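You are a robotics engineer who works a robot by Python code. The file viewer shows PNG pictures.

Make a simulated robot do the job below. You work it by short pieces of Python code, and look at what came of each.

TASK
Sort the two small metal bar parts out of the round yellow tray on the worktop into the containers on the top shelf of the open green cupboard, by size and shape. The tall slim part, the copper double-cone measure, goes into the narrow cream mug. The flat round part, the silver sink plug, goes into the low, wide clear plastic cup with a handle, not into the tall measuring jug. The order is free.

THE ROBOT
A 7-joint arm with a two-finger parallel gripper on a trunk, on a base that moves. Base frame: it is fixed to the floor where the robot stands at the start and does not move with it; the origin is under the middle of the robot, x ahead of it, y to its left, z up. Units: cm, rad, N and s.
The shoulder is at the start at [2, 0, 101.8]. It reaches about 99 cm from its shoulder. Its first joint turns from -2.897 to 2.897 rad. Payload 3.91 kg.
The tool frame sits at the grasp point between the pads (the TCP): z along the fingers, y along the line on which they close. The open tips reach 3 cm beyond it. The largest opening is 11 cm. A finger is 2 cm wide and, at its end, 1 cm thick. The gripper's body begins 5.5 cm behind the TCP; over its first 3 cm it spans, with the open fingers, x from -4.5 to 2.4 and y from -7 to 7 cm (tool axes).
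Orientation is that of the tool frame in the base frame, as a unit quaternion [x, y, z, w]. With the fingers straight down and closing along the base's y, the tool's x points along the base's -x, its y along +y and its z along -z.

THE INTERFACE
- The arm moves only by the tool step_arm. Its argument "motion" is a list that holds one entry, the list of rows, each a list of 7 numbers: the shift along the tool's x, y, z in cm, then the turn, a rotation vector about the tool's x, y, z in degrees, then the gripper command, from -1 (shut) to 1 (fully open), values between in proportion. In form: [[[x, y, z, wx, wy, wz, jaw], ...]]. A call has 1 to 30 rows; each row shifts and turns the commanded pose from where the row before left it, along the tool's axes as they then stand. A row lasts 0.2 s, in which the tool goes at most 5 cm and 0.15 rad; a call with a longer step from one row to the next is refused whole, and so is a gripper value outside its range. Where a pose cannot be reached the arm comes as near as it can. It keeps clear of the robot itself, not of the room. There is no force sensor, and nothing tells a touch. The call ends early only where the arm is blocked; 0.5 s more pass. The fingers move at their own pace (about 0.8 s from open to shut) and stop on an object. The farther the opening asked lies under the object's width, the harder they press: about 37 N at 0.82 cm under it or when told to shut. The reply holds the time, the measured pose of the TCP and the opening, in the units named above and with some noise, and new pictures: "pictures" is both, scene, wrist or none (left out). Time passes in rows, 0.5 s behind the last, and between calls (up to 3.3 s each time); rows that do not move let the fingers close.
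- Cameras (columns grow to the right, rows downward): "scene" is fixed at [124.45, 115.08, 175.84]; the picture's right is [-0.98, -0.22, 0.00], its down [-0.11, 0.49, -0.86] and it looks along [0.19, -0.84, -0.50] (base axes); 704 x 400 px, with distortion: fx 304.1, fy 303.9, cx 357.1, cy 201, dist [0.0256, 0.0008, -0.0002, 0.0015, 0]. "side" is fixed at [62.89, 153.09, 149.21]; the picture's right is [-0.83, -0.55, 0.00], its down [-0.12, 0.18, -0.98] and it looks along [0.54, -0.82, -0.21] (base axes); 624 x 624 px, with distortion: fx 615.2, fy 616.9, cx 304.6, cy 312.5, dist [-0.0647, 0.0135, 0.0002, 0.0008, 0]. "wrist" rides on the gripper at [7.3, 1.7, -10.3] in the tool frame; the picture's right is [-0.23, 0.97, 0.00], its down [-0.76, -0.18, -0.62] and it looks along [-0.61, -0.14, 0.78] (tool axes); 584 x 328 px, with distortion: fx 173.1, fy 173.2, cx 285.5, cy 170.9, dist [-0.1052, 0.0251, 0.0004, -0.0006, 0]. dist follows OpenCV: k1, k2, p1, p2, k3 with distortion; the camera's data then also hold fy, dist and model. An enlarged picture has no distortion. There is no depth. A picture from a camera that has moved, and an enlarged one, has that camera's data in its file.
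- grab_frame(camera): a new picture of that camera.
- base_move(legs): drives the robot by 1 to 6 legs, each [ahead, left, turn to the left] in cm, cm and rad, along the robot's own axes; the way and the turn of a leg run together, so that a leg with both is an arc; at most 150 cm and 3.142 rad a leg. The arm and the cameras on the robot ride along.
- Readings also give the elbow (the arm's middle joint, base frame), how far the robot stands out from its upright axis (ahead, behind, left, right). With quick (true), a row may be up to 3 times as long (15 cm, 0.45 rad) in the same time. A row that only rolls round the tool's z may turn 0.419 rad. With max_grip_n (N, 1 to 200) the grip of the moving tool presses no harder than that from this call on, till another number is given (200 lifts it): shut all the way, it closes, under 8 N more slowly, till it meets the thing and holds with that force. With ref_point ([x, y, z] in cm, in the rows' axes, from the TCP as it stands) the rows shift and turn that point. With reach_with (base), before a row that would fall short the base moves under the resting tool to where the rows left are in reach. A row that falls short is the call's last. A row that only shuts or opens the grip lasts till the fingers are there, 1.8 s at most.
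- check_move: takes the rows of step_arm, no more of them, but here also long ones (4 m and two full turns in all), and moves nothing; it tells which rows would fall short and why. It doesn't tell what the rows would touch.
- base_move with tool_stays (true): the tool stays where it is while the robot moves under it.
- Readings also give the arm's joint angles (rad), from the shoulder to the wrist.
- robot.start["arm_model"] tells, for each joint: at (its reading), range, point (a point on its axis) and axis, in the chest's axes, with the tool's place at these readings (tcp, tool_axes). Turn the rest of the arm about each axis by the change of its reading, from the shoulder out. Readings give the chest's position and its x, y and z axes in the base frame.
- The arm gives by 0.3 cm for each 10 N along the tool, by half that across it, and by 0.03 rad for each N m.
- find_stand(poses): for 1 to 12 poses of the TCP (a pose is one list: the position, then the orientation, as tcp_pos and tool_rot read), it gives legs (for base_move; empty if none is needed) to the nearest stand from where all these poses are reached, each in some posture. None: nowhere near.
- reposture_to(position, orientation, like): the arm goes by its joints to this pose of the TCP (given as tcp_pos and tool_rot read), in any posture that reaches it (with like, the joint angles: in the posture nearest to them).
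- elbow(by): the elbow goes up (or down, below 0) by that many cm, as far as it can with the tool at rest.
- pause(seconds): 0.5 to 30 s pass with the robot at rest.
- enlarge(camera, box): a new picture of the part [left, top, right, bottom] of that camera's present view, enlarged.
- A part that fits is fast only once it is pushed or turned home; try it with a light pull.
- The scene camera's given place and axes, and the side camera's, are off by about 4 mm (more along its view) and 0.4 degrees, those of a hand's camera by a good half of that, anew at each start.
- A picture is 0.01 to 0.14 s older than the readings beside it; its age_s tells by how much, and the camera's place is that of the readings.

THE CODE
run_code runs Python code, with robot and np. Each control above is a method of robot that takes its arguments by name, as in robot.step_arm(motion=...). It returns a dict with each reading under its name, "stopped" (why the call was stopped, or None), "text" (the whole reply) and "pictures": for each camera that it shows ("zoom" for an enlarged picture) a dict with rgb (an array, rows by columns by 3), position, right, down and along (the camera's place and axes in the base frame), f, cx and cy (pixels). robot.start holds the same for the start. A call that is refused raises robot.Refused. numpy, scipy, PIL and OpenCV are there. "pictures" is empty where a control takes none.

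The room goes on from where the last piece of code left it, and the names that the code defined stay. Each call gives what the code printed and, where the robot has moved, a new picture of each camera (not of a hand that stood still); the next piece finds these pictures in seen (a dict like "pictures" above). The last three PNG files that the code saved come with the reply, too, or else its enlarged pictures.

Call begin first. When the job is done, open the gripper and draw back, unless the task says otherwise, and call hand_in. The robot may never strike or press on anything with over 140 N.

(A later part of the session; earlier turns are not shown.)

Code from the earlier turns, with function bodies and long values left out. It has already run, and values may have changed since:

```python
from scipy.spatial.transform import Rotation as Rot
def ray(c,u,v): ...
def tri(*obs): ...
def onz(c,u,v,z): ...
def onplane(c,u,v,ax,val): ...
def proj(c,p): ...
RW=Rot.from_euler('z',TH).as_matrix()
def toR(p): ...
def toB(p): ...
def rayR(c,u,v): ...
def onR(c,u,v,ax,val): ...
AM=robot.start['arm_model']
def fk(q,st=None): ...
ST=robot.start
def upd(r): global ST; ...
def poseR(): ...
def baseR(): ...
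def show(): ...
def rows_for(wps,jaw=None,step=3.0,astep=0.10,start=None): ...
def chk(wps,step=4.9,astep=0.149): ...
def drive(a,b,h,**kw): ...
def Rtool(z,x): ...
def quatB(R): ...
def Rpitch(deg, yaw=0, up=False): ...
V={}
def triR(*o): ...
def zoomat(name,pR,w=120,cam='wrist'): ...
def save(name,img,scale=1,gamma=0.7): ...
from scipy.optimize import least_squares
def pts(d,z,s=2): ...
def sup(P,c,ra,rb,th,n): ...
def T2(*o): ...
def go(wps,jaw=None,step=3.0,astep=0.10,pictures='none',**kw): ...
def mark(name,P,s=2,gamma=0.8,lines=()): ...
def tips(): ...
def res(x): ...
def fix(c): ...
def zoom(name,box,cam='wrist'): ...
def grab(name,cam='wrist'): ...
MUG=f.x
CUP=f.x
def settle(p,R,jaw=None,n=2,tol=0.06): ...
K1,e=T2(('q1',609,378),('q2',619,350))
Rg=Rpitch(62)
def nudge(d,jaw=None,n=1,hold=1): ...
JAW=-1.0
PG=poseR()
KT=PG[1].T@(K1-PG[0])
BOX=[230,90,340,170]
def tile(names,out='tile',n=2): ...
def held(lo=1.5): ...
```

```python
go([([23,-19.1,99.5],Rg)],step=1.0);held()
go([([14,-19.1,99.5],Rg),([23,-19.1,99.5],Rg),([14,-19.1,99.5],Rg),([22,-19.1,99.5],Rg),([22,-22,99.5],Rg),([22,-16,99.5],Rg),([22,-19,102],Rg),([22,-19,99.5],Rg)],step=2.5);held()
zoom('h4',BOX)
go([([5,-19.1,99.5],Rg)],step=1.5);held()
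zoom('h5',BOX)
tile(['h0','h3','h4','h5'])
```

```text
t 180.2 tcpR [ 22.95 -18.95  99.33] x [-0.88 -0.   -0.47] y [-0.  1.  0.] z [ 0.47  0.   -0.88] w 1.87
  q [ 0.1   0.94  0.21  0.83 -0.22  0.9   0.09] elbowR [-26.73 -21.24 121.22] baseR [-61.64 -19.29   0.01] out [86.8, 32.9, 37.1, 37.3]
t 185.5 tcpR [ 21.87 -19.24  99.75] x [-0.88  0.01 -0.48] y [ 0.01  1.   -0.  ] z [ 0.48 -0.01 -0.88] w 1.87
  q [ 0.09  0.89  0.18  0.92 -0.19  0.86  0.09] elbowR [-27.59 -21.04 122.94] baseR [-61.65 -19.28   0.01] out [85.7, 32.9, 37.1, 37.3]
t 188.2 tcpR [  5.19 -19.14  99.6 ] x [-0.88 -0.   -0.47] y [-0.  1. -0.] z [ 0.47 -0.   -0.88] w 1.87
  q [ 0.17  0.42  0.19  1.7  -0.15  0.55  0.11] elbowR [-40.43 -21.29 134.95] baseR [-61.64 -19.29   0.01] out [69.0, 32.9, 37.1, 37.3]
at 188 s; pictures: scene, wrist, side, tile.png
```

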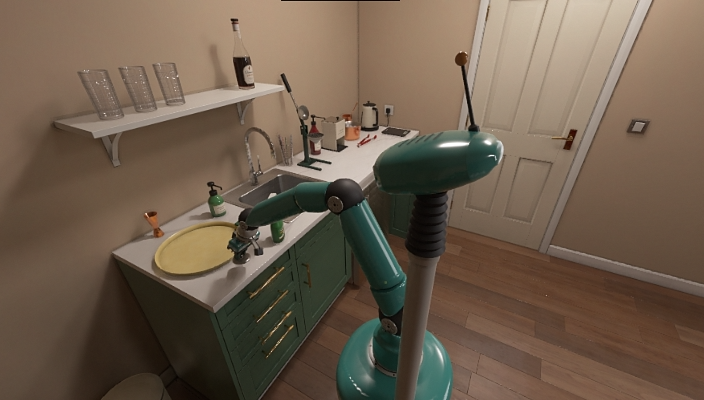

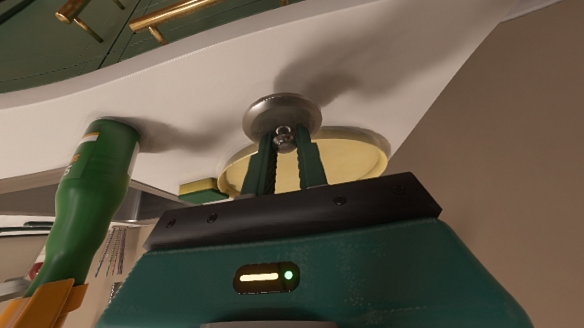

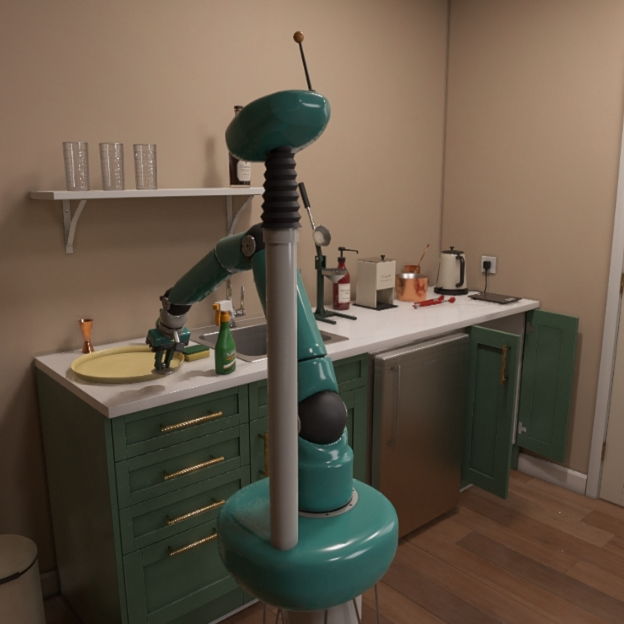

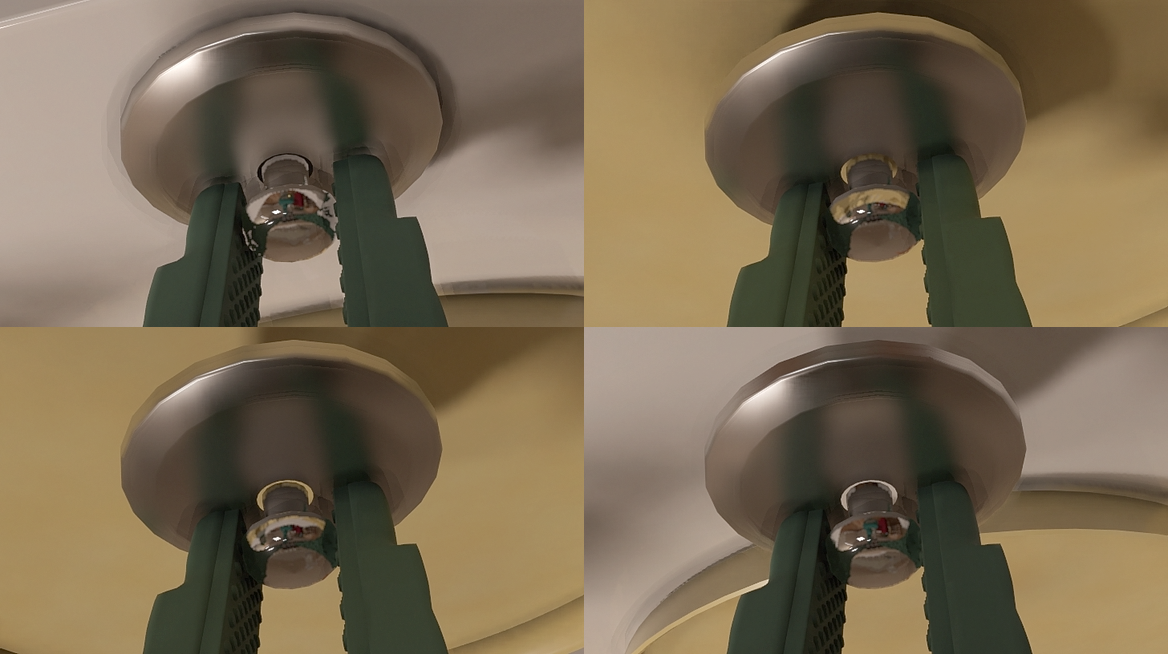

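```python
drive(-105,-20,0.0);held()
zoom('h3',BOX)
drive(-105,-168,0.0);held()
zoom('h4',BOX)
tile(['h0','h3','h4'])
```

```text
t 194.3 tcpR [-36.01 -20.6   99.52] x [-0.88  0.01 -0.47] y [0.01 1.   0.  ] z [ 0.47 -0.   -0.88] w 1.87
  q [ 0.16  0.42  0.19  1.7  -0.15  0.55  0.11] elbowR [-81.74 -22.21 134.85] baseR [-102.56  -19.78    0.  ] out [69.0, 31.3, 37.3, 37.0]
t 213.4 tcpR [ -39.89 -171.19   99.38] x [-0.88  0.02 -0.47] y [ 0.02  1.   -0.  ] z [ 0.47 -0.01 -0.89] w 1.87
  q [ 0.16  0.42  0.19  1.7  -0.15  0.55  0.11] elbowR [ -85.34 -172.04  134.86] baseR [-106.71 -170.12   -0.01] out [69.0, 32.6, 37.2, 37.3]
at 213 s; pictures: scene, wrist, side, tile.png
```

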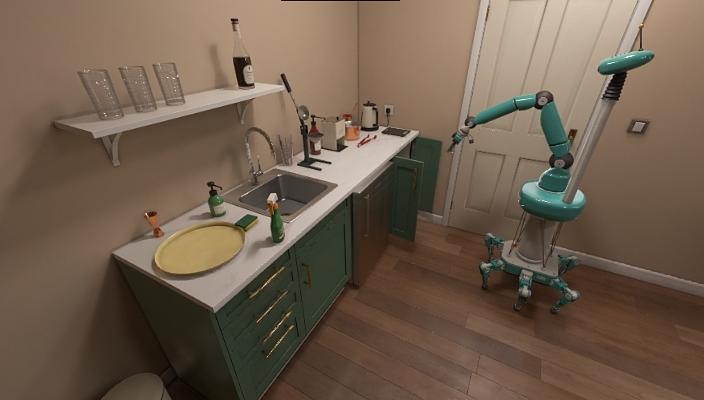

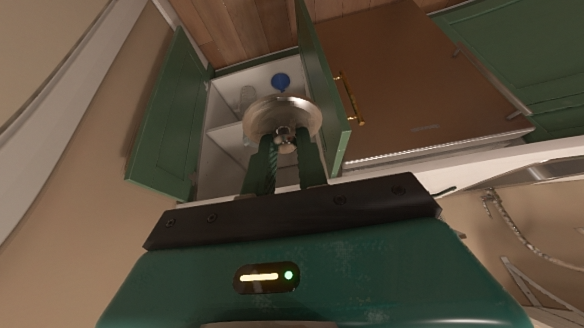

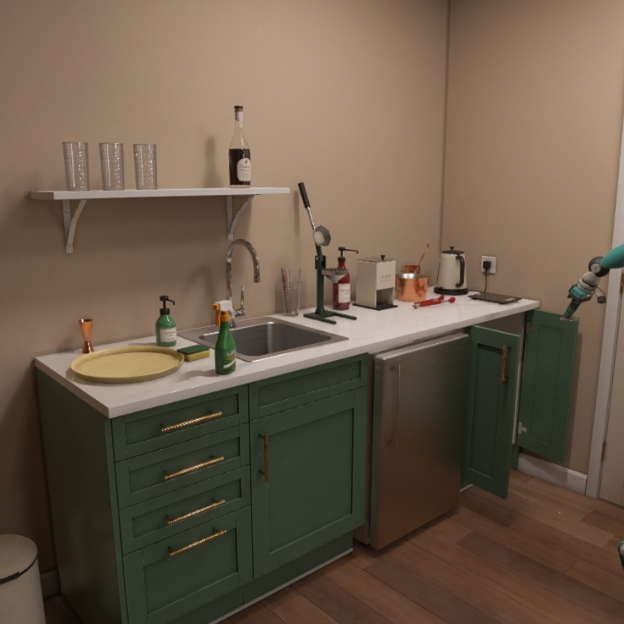

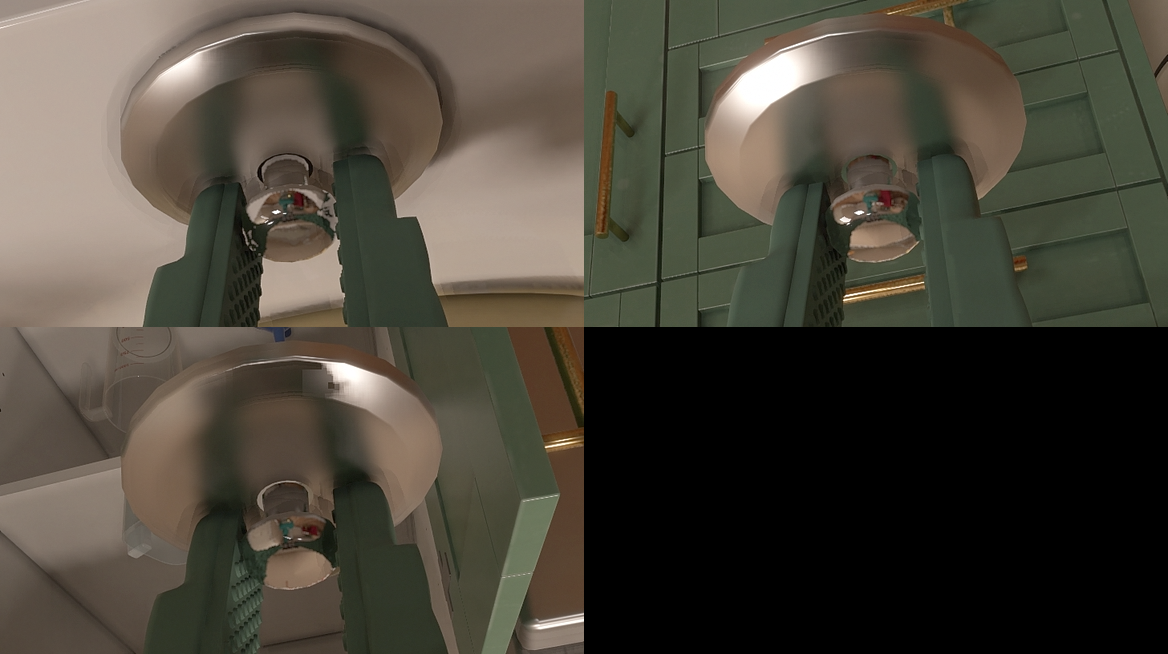

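```python
drive(-100,-177,0.0);held()
a,b,h=baseR()
go([([a+58,b-13,70],Rpitch(48,-14))],step=1.5,astep=0.05);held()
drive(-78,-177,0.0);held()
zoom('leg',[420,190,560,310],'scene')
zoom('leg2',[470,440,624,624],'side')
```

```text
t 215.6 tcpR [ -32.99 -177.22   99.44] x [-0.88  0.01 -0.47] y [ 0.01  1.   -0.  ] z [ 0.47 -0.01 -0.88] w 1.87
  q [ 0.16  0.42  0.19  1.7  -0.15  0.55  0.11] elbowR [ -78.78 -179.1   135.04] baseR [ -99.76 -176.59   -0.  ] out [69.0, 32.2, 37.1, 37.3]
t 220.6 tcpR [ -41.95 -189.49   70.04] x [-0.72  0.18 -0.67] y [0.24 0.97 0.  ] z [ 0.65 -0.16 -0.75] w 1.87
  q [ 0.07  0.87 -0.17  2.07 -0.11 -0.52  0.24] elbowR [ -66.17 -179.14  123.04] baseR [ -99.79 -176.57   -0.  ] out [60.9, 32.2, 37.1, 37.3]
t 224.6 tcpR [ -19.75 -190.     70.13] x [-0.72  0.18 -0.67] y [0.24 0.97 0.  ] z [ 0.65 -0.16 -0.75] w 1.87
  q [ 0.06  0.87 -0.17  2.07 -0.11 -0.52  0.24] elbowR [ -43.94 -179.47  123.47] baseR [ -77.49 -176.85   -0.  ] out [60.8, 32.4, 37.2, 37.3]
at 225 s; pictures: scene, wrist, side, 160_zoom.png, 161_zoom.png
```

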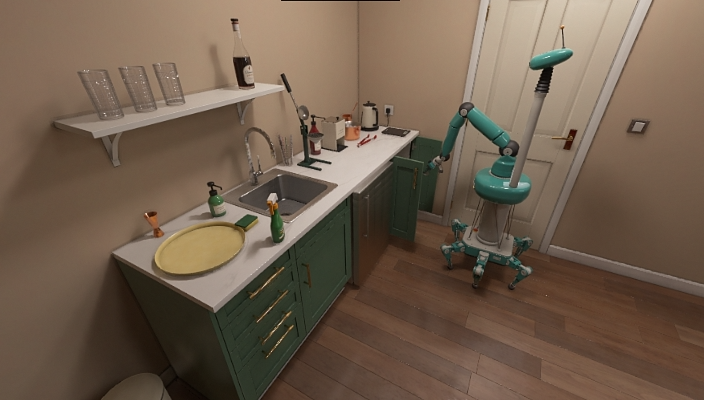

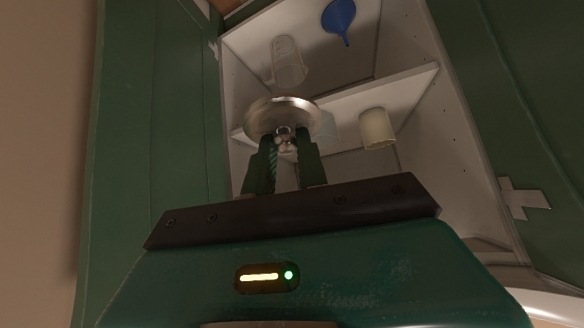

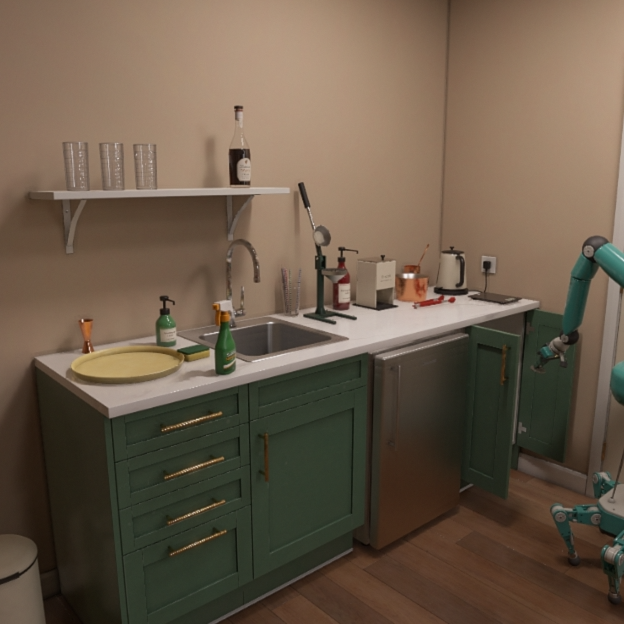

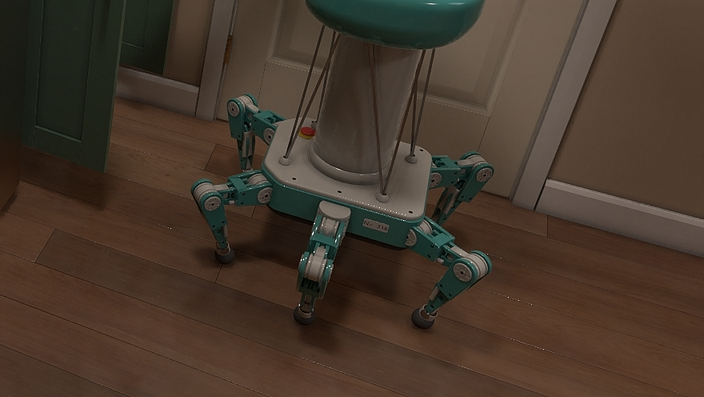

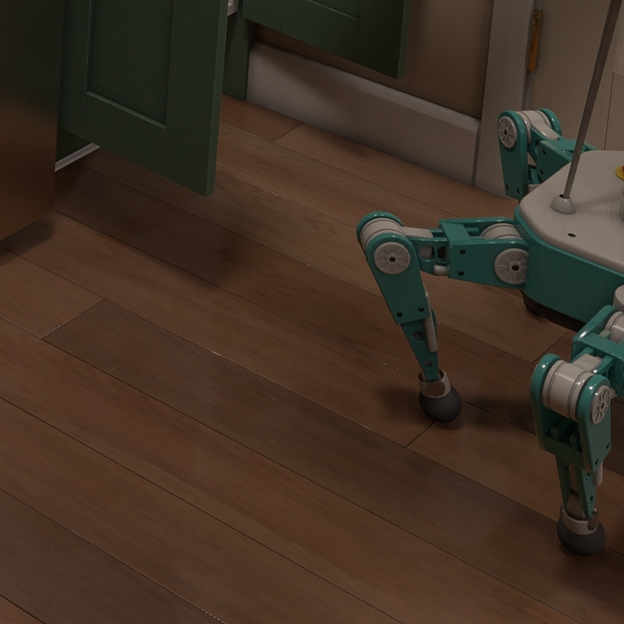

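```python
print('knee',triR((V['leg2'],385,245),(V['leg'],208,197)))
drive(-66,-177,0.0);held()
def ik(p,R,q0):
    q0=np.array(q0,float)
    def r(q):
        t,Rt,_=fk(q);return np.r_[toR(t)-p,30*Rot.from_matrix(R.T@RW.T@Rt).as_rotvec(),0.3*(q-q0)]
    lo=np.array(AM['range'])[:,0];hi=np.array(AM['range'])[:,1]
    f=least_squares(r,np.clip(q0,lo+1e-3,hi-1e-3),bounds=(lo,hi));return f.x,np.linalg.norm(f.fun[:6])
def clear(wps):
    q=ST['joint angles']
    for p,R in wps:
        q,e=ik(np.array(p,float),R,q);t,Rt,P=fk(q);P=toR(P);t=toR(t)
        fa=np.linspace(P[4],P[5],30);hd=np.linspace(P[5],t-5.5*R[:,2],15)
        def dist(X):
            d1=np.hypot(np.maximum(0-X[:,0],0),np.maximum(88-X[:,2],0)+np.maximum(X[:,2]-91,0))
            d2=np.hypot(np.maximum(5.7-X[:,0],0)+np.maximum(X[:,0]-13.5,0),np.maximum(86-X[:,2],0))
            return np.minimum(d1,d2).min()
        dd=np.vstack([fa,hd]);m=dd[(dd[:,0]>-27)&(dd[:,2]<93)]
        print('tcp',np.array(p),'err %.2f'%e,'q',q,'wrist',P[5],'elb',P[3],'axis-to-top fore %.1f hand %.1f'%(dist(fa),dist(hd)),'max b %.1f'%(m[:,1].max() if len(m) else -999))
CC=np.array([11.7,-193.1]);YW=-16
def kp(z,pitch,off=0.2,back=0):
    R=Rpitch(pitch,YW);d=np.array([np.cos(np.radians(YW)),np.sin(np.radians(YW))])
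    return (np.r_[CC+d*(off-back),z]-R@KT,R)
path=[kp(64,46,back=14),kp(64,46),kp(61.5,52),kp(59,58),kp(57,62),kp(54.85,62)]
clear(path);chk(path)
```

```text
knee (array([ -50.19, -156.28,   22.85]), [0.55, 0.55])
t 227.3 tcpR [  -8.51 -190.18   70.06] x [-0.72  0.18 -0.67] y [0.25 0.97 0.  ] z [ 0.65 -0.16 -0.75] w 1.87
  q [ 0.06  0.87 -0.17  2.07 -0.11 -0.52  0.24] elbowR [ -32.67 -179.74  123.59] baseR [ -66.  -176.8   -0. ] out [60.8, 31.9, 37.3, 37.1]
tcp [  -2.74 -188.94   65.45] err 0.00 q [-0.01  1.04 -0.19  1.86  0.02 -0.5   0.23] wrist [ -16.43 -185.02   80.19] elb [ -29.43 -177.61  117.52] axis-to-top fore 17.8 hand 17.4 max b -182.6
tcp [  10.71 -192.8    65.45] err 0.00 q [ 0.09  1.22 -0.15  1.34 -0.03 -0.18  0.22] wrist [  -2.98 -188.87   80.19] elb [ -27.4  -181.03  111.16] axis-to-top fore 6.7 hand 8.4 max b -186.0
tcp [  10.87 -192.85   63.07] err 0.00 q [ 0.13  1.27 -0.1   1.25 -0.05 -0.03  0.2 ] wrist [  -1.27 -189.36   79.22] elb [ -27.12 -182.31  109.21] axis-to-top fore 6.1 hand 8.9 max b -186.5
tcp [  11.03 -192.89   60.67] err 0.00 q [ 0.16  1.34 -0.06  1.13 -0.06  0.12  0.18] wrist [   0.58 -189.89   78.06] elb [ -26.87 -183.41  106.71] axis-to-top fore 5.7 hand 9.4 max b -187.0
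tcp [  11.14 -192.92   58.73] err 0.00 q [ 0.18  1.4  -0.03  1.03 -0.06  0.23  0.16] wrist [   1.89 -190.27   76.83] elb [ -26.73 -183.98  104.37] axis-to-top fore 5.8 hand 9.9 max b -187.3
tcp [  11.14 -192.92   56.58] err 0.00 q [ 0.18  1.45 -0.03  0.98 -0.06  0.23  0.16] wrist [   1.89 -190.27   74.68] elb [ -26.65 -184.    102.31] axis-to-top fore 7.2 hand 11.9 max b -186.9
every row is in reach
at 227 s; pictures: scene, wrist, side
```

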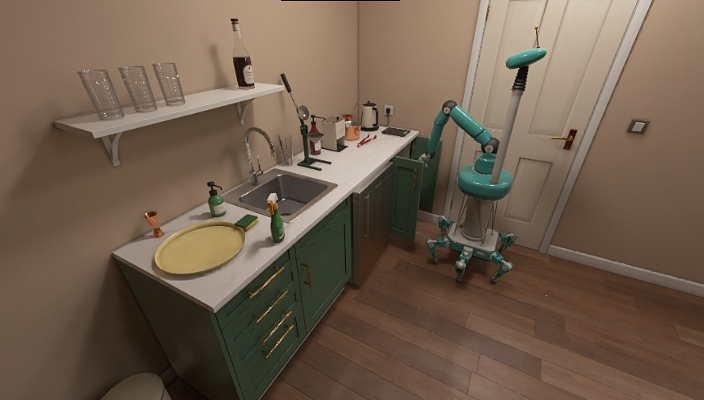

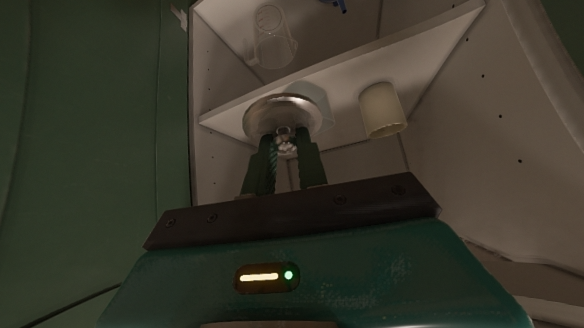

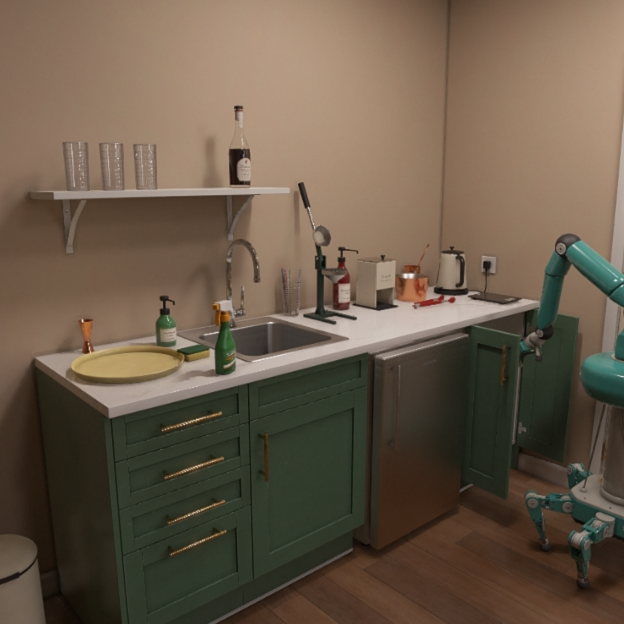

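```python
path=[kp(64.2,40,back=14),kp(64,40),kp(61.5,46),kp(59,52),kp(57,57),kp(55,60.5)]
clear(path)
def cupline(z,r,n=60):
    t=np.linspace(0,2*np.pi,n);x=np.sign(np.cos(t))*np.abs(np.cos(t))**.5*r;y=np.sign(np.sin(t))*np.abs(np.sin(t))**.5*r
    c,s=np.cos(CUP[5]),np.sin(CUP[5]);return np.stack([CUP[0]+c*x-s*y,CUP[1]+s*x+c*y,0*t+z],1)
def circ(c,r,n=40):
    t=np.linspace(0,2*np.pi,n);return np.stack([c[0]+r*np.cos(t),c[1]+r*np.sin(t),0*t+c[2]],1)
LINES=lambda:[cupline(CUP[2],5.02),cupline(52.45,4.67),circ([MUG[0],MUG[1],MUG[2]],4.05),circ([MUG[0],MUG[1],52.6],3.73)]
go(path[:1],step=1.5,astep=0.05);held()
zoom('e1',[170,40,450,197])
go([kp(64,40,back=5)],step=1.2,astep=0.05);held()
zoom('e2',[150,10,450,178])
mark('e1',[],lines=LINES(),gamma=0.65);mark('e2',[],lines=LINES(),gamma=0.65)
```

```text
tcp [  -2.88 -188.9    65.51] err 0.00 q [-0.02  1.07 -0.19  1.89  0.07 -0.66  0.2 ] wrist [ -17.98 -184.57   78.69] elb [ -29.04 -177.26  116.65] axis-to-top fore 19.4 hand 18.8 max b -182.1
tcp [  10.58 -192.76   65.31] err 0.00 q [ 0.06  1.23 -0.18  1.39  0.03 -0.33  0.2 ] wrist [  -4.52 -188.43   78.49] elb [ -27.19 -180.12  110.65] axis-to-top fore 8.6 hand 10.5 max b -185.0
tcp [  10.71 -192.8    62.95] err 0.00 q [ 0.09  1.28 -0.14  1.3  -0.   -0.19  0.2 ] wrist [  -2.98 -188.87   77.69] elb [ -26.95 -181.23  109.06] axis-to-top fore 7.9 hand 10.7 max b -185.5
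tcp [  10.87 -192.85   60.57] err 0.00 q [ 0.13  1.33 -0.1   1.2  -0.02 -0.04  0.18] wrist [  -1.27 -189.36   76.72] elb [ -26.75 -182.38  107.03] axis-to-top fore 7.4 hand 11.3 max b -186.1
tcp [  11.   -192.88   58.66] err 0.00 q [ 0.15  1.38 -0.07  1.1  -0.03  0.09  0.16] wrist [   0.27 -189.8    75.85] elb [ -26.65 -183.21  104.99] axis-to-top fore 7.1 hand 11.5 max b -186.4
tcp [  11.1  -192.91   56.71] err 0.00 q [ 0.17  1.44 -0.05  1.   -0.04  0.18  0.15] wrist [   1.39 -190.13   74.55] elb [ -26.6  -183.7   102.69] axis-to-top fore 7.4 hand 12.2 max b -186.6
t 229.0 tcpR [  -2.94 -188.74   65.16] x [-0.62  0.17 -0.77] y [0.27 0.96 0.  ] z [ 0.74 -0.21 -0.64] w 1.87
  q [-0.02  1.08 -0.19  1.89  0.06 -0.67  0.21] elbowR [ -28.82 -177.2   116.3 ] baseR [ -66.01 -176.8    -0.  ] out [66.6, 31.9, 37.3, 37.1]
t 230.9 tcpR [   5.89 -191.67   65.48] x [-0.62  0.17 -0.76] y [ 0.28  0.96 -0.01] z [ 0.73 -0.21 -0.64] w 1.87
  q [ 0.03  1.16 -0.19  1.58  0.04 -0.44  0.21] elbowR [ -27.51 -178.82  113.2 ] baseR [ -66.01 -176.8    -0.  ] out [75.4, 31.9, 37.3, 37.1]
at 231 s; pictures: scene, wrist, side, e1.png, e2.png
```

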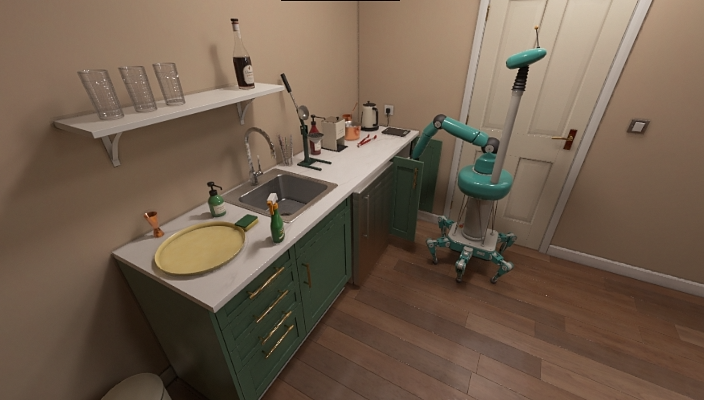

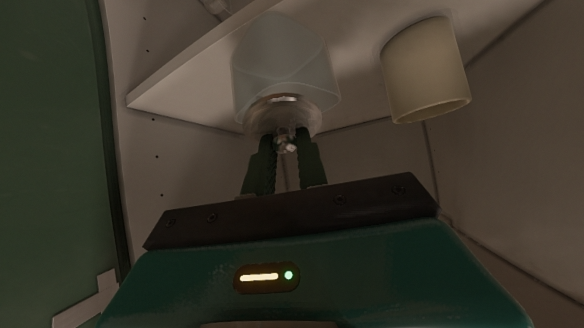

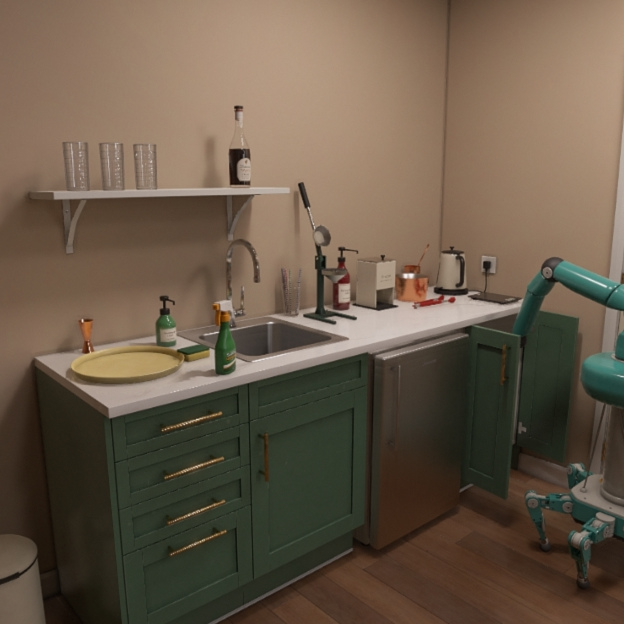

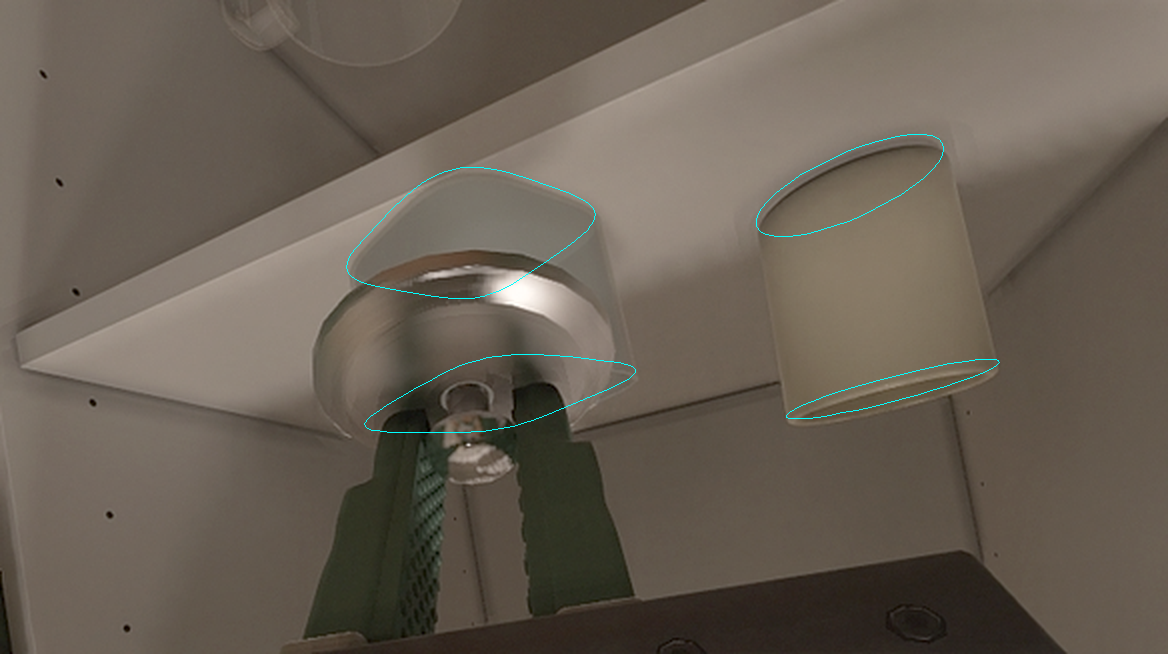

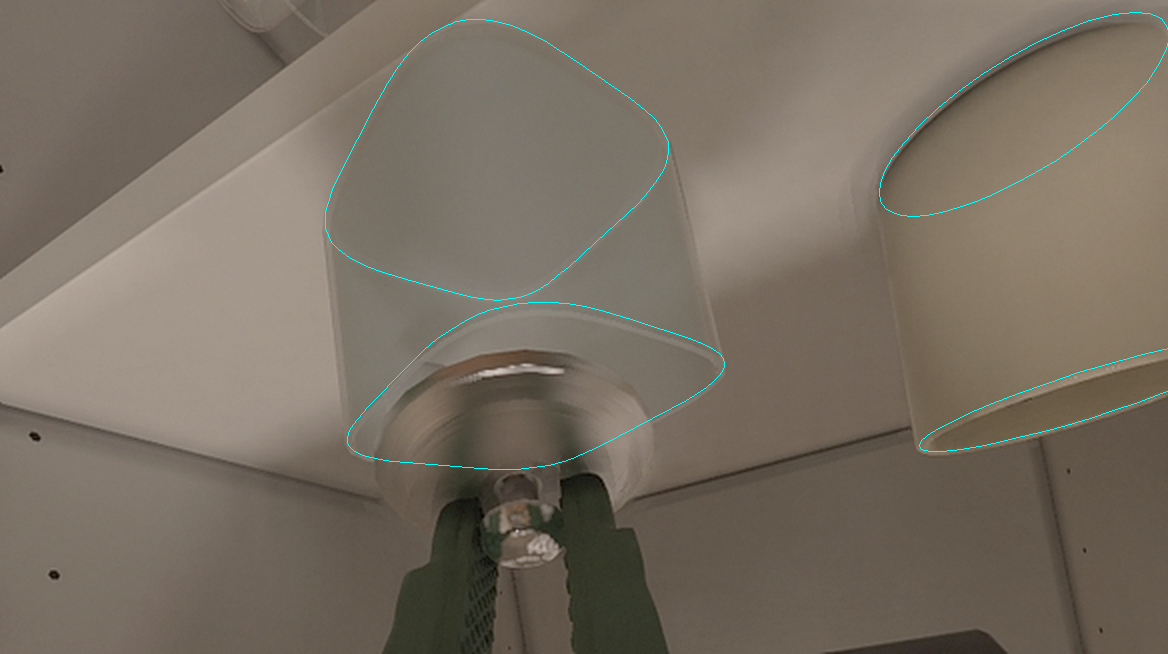

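```python
def kq(z,pitch): return kp(z,pitch,off=0.1-1.8*np.sin(np.radians(62-pitch)))
go([kq(64,40),kq(61.5,46)],step=1.0,astep=0.04);held()
zoom('e3',[150,10,450,178])
go([kq(59,52),kq(57,57),kq(55.9,60)],step=0.7,astep=0.03);held()
zoom('e4',[150,30,450,198])
mark('e3',[],lines=LINES(),gamma=0.65);mark('e4',[],lines=LINES(),gamma=0.65)
```

```text
t 233.0 tcpR [  10.03 -192.6    63.08] x [-0.69  0.2  -0.69] y [0.28 0.96 0.01] z [ 0.67 -0.19 -0.72] w 1.87
  q [ 0.09  1.26 -0.14  1.33 -0.01 -0.2   0.21] elbowR [ -27.08 -181.12  109.47] baseR [ -66.01 -176.8    -0.  ] out [79.5, 31.9, 37.3, 37.1]
t 235.2 tcpR [  11.   -192.78   57.75] x [-0.83  0.24 -0.5 ] y [ 0.27  0.96 -0.  ] z [ 0.48 -0.14 -0.86] w 1.87
  q [ 0.16  1.42 -0.05  1.04 -0.06  0.17  0.17] elbowR [ -26.28 -183.44  103.63] baseR [ -66.01 -176.8    -0.  ] out [80.0, 31.9, 37.3, 37.1]
at 235 s; pictures: scene, wrist, side, e3.png, e4.png
```

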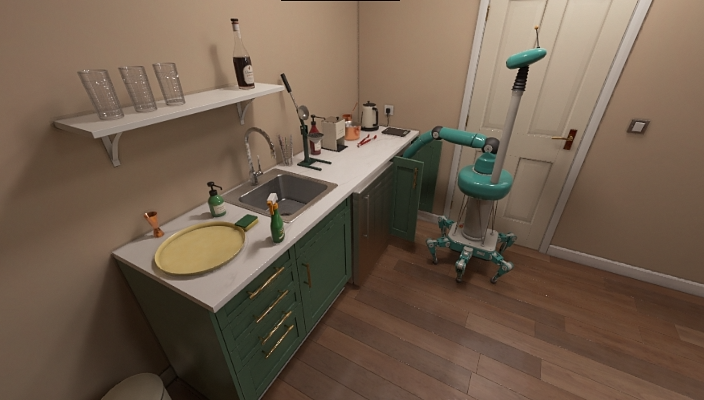

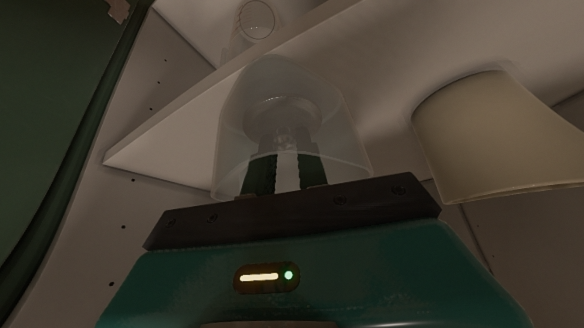

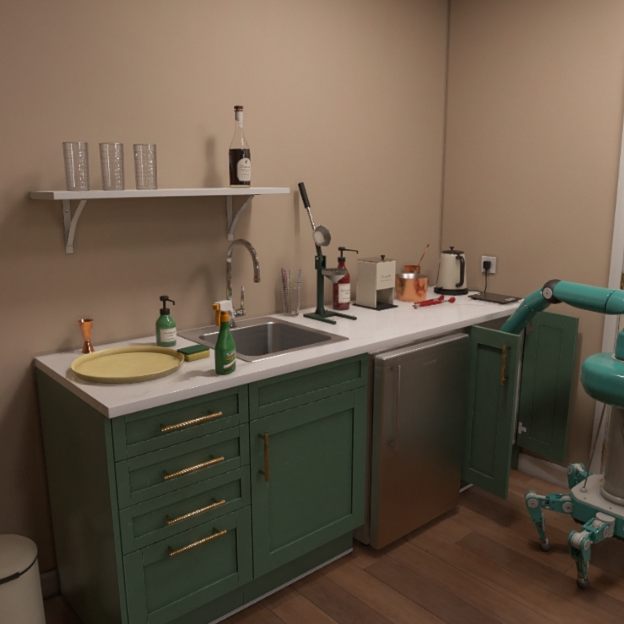

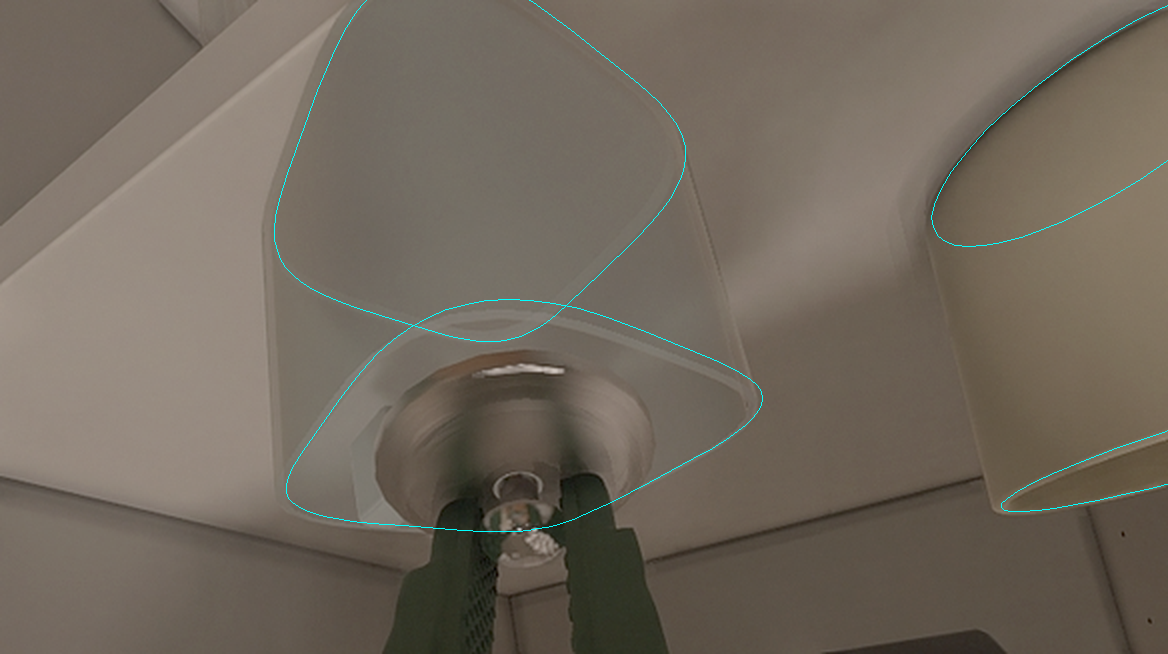

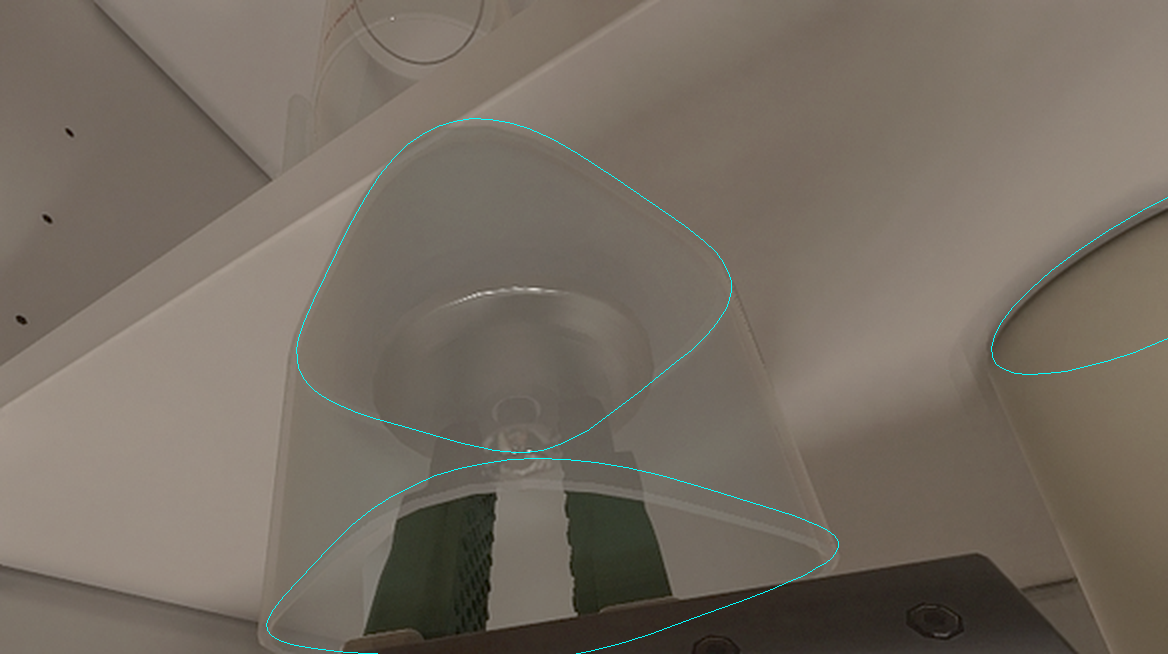

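```python
go([kq(55.6,61.5)],step=0.5,astep=0.02)
z0=poseR()[0][2];tot=0
for i in range(6):
    nudge([0,0,-0.2]);tot+=0.2
    lag=poseR()[0][2]-(z0-tot)
    if lag>0.27: print('touch, lag',lag);break
zoom('e5',[150,30,450,198]);mark('e5',[],lines=LINES(),gamma=0.65)
```

```text
t 235.9 tcpR [  11.05 -192.88   57.09] x [-0.85  0.24 -0.47] y [0.28 0.96 0.  ] z [ 0.46 -0.13 -0.88] w 1.87
  q [ 0.18  1.44 -0.03  1.   -0.06  0.22  0.16] elbowR [ -26.34 -184.02  102.82] baseR [ -66.01 -176.8    -0.  ] out [80.0, 31.9, 37.3, 37.1]
asked [ 0.   0.  -0.2] got [ 0.03  0.13 -0.26] now [  11.07 -192.75   56.83] w 1.87
asked [ 0.   0.  -0.2] got [ 0.11 -0.21 -0.21] now [  11.18 -192.96   56.62] w 1.87
asked [ 0.   0.  -0.2] got [ 0.01  0.   -0.01] now [  11.19 -192.96   56.61] w 1.87
asked [ 0.   0.  -0.2] got [ 0.02  0.01 -0.01] now [  11.21 -192.95   56.6 ] w 1.87
touch, lag 0.30999999999999517
at 238 s; pictures: scene, wrist, side, e5.png
```

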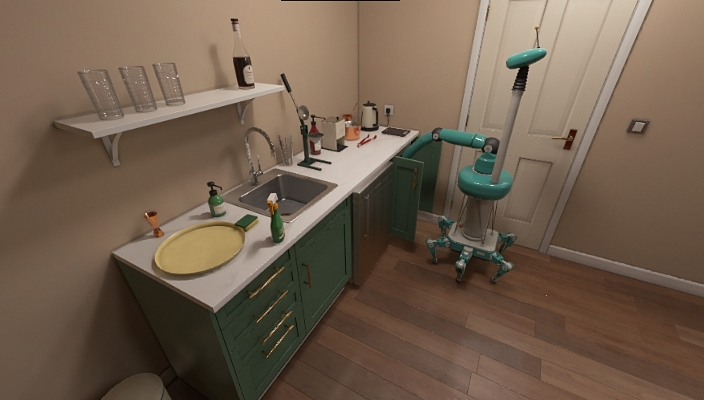

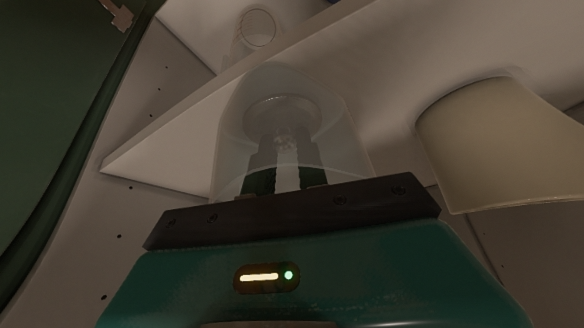

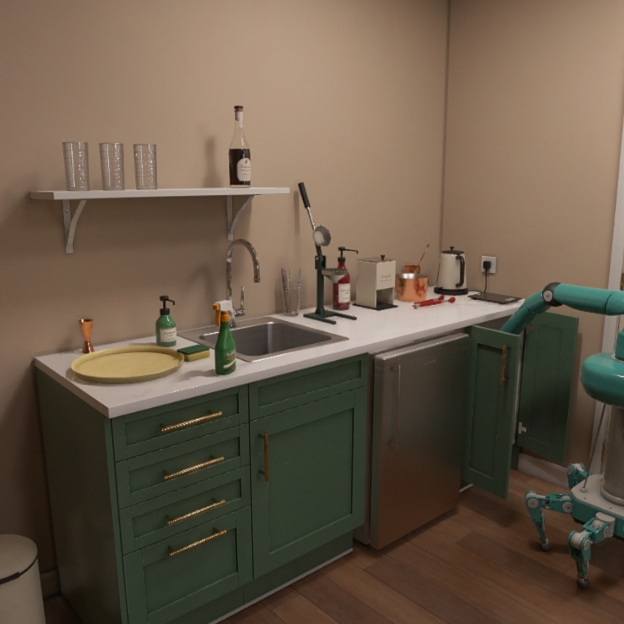

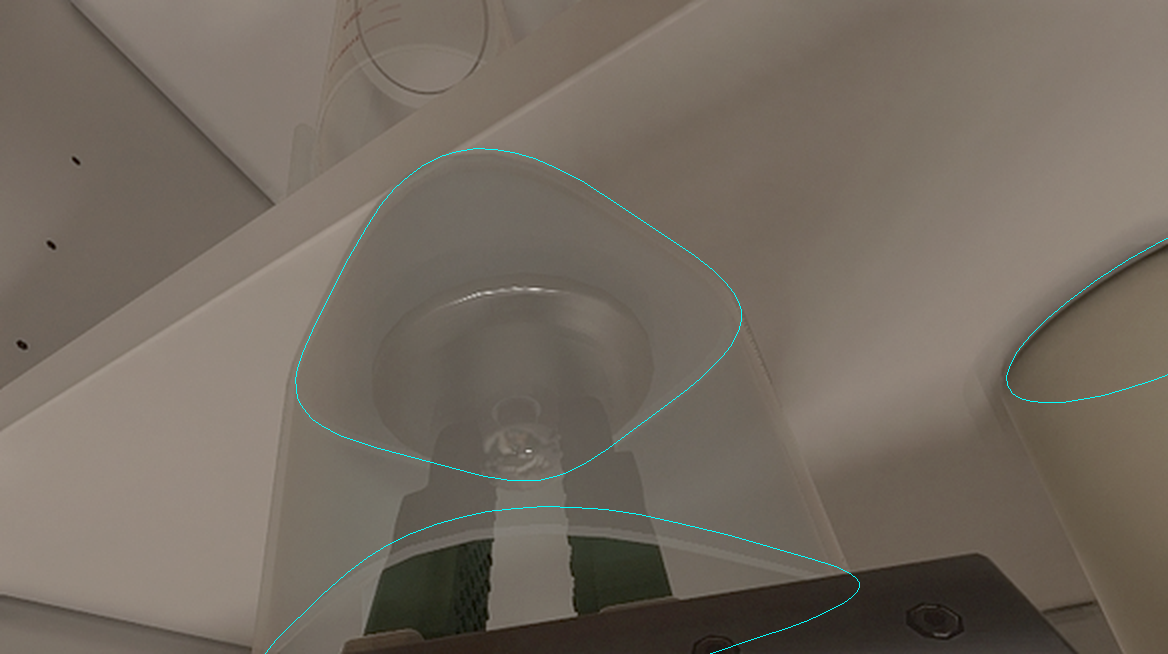

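```python
nudge([0,0,0.35])
JAW=-0.42
nudge([0,0,0],hold=3)
go([kq(57,59),kq(59,52),kq(61.5,46),kq(64,40)],step=0.8,astep=0.035)
go([kp(65,42,back=10)],step=1.5)
JAW=1.0
go([([-3,-188,72],Rpitch(58,-8))],step=2)
zoomat('e6',[13,-188,57],200);mark('e6',[],lines=LINES(),gamma=0.65)
```

```text
asked [0.   0.   0.35] got [-0.07  0.21  0.05] now [  11.14 -192.74   56.65] w 1.87
asked [0 0 0] got [ 0.02  0.02 -0.04] now [  11.16 -192.73   56.61] w 3.18
t 243.0 tcpR [   9.83 -192.84   65.35] x [-0.62  0.18 -0.77] y [0.27 0.96 0.  ] z [ 0.74 -0.21 -0.64] w 3.18
  q [ 0.07  1.22 -0.17  1.42  0.02 -0.36  0.2 ] elbowR [ -27.45 -180.38  111.01] baseR [ -66.01 -176.8    -0.  ] out [79.5, 31.9, 37.3, 37.1]
t 244.7 tcpR [   0.93 -189.92   66.33] x [-0.64  0.19 -0.74] y [ 0.28  0.96 -0.  ] z [ 0.71 -0.21 -0.67] w 3.18
  q [-0.01  1.07 -0.21  1.77  0.04 -0.51  0.23] elbowR [ -28.58 -177.45  116.54] baseR [ -66.  -176.8   -0. ] out [70.6, 31.9, 37.3, 37.1]
t 246.0 tcpR [  -3.08 -187.84   71.91] x [-0.84  0.12 -0.53] y [0.14 0.99 0.  ] z [ 0.52 -0.07 -0.85] w 10.99
  q [ 0.17  0.84 -0.01  1.87 -0.25 -0.13  0.21] elbowR [ -33.47 -182.13  123.97] baseR [ -66.  -176.8   -0. ] out [66.4, 31.9, 37.3, 37.1]
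at 246 s; pictures: scene, wrist, side, e6.png
```

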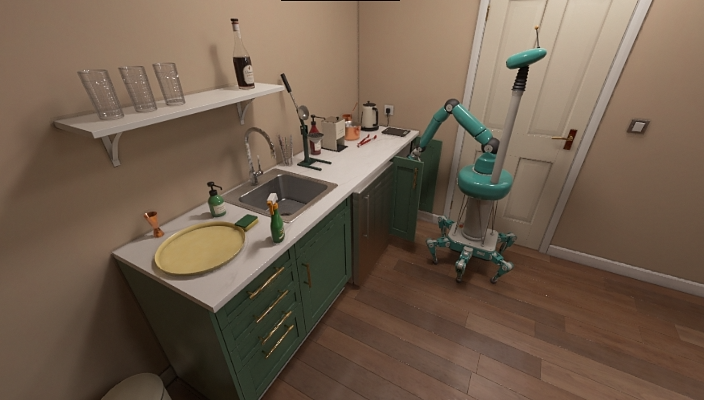

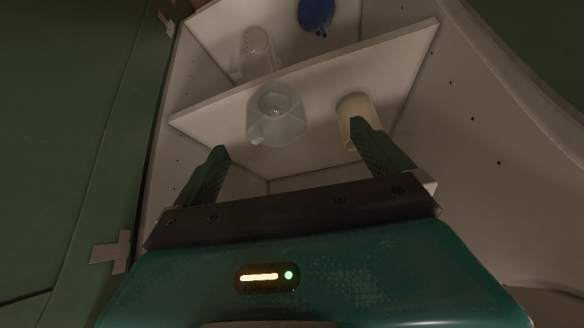

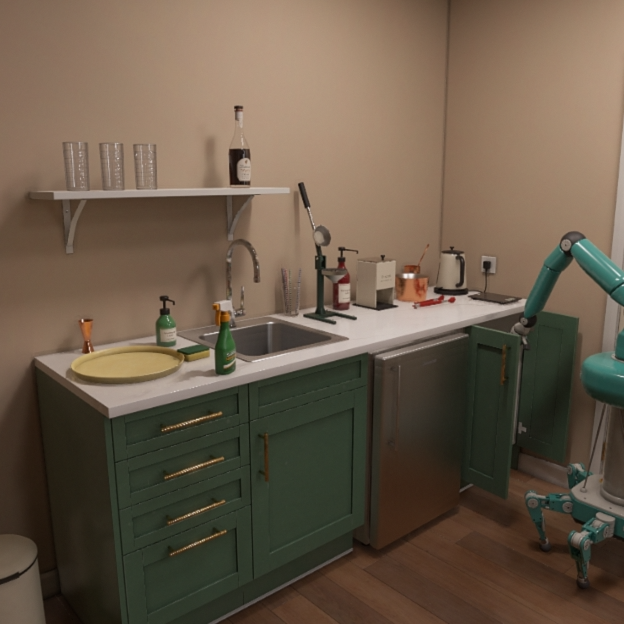

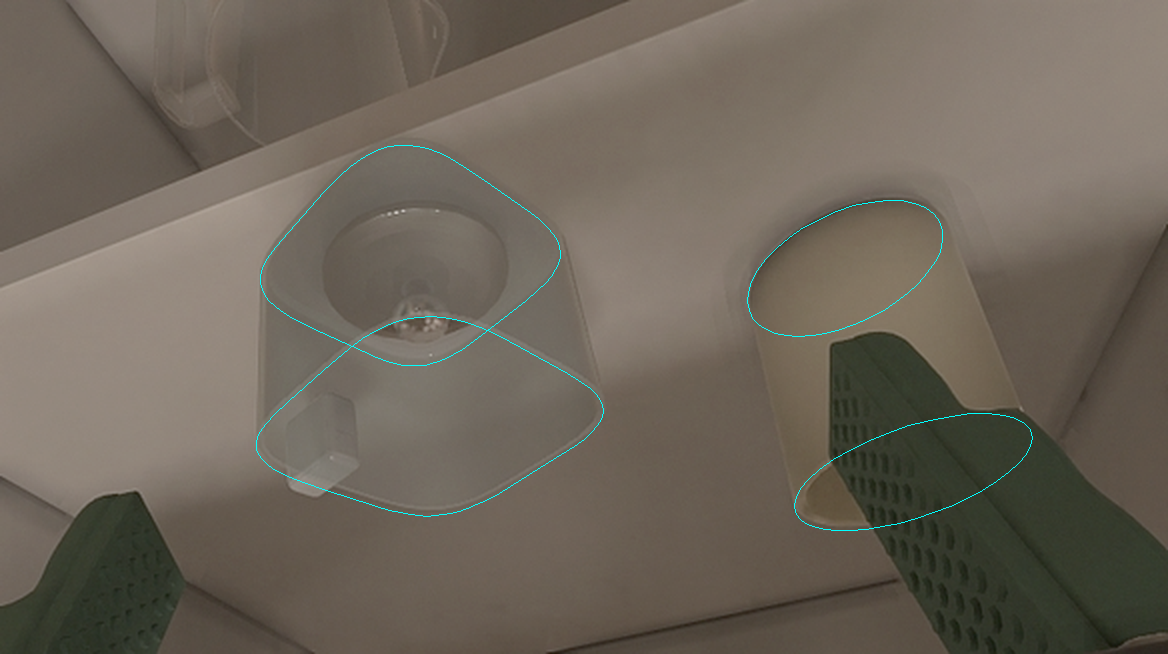

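```python
go([([-8,-188,72],Rpitch(48,-8))],step=2)
drive(-105,-172,0.0)
a,b,h=baseR()
go([([a+62,b-4,95],Rpitch(45)),([a+62,b,112],Rpitch(45))])
drive(-100,-17,0.0)
drive(-55,-17,0.0)
```

```text
t 247.0 tcpR [  -7.94 -187.95   72.07] x [-0.73  0.1  -0.67] y [ 0.14  0.99 -0.  ] z [ 0.66 -0.09 -0.74] w 10.99
  q [ 0.11  0.81 -0.11  2.1  -0.18 -0.51  0.17] elbowR [ -34.21 -181.01  125.1 ] baseR [ -66.  -176.8   -0. ] out [61.7, 31.9, 37.3, 37.1]
t 252.9 tcpR [ -47.99 -183.07   72.1 ] x [-0.73  0.1  -0.67] y [ 0.14  0.99 -0.  ] z [ 0.66 -0.09 -0.74] w 10.99
  q [ 0.1   0.81 -0.11  2.1  -0.18 -0.51  0.17] elbowR [ -74.1  -175.8   125.06] baseR [-106.11 -171.93   -0.  ] out [61.7, 31.7, 37.2, 37.2]
t 256.4 tcpR [ -43.98 -171.79  111.86] x [-0.71 -0.   -0.71] y [-0.  1. -0.] z [ 0.71 -0.   -0.71] w 10.99
  q [ 0.4   0.1   0.44  1.9  -0.16  0.36  0.14] elbowR [ -96.73 -173.8   139.24] baseR [-106.09 -171.93   -0.  ] out [64.9, 31.7, 37.2, 37.2]
Traceback (most recent call last):
  File "code35", line 6, in <module>
    drive(-100,-17,0.0)
    ~~~~~^^^^^^^^^^^^^^
  File "code4", line 61, in drive
    r=upd(robot.base_move(legs=legs,**kw));show();return r
          ~~~~~~~~~~~~~~~^^^^^^^^^^^^^^^^
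Refused: 154.9327009344202 is not a number from -150 to 150
at 256 s; pictures: scene, wrist, side
```

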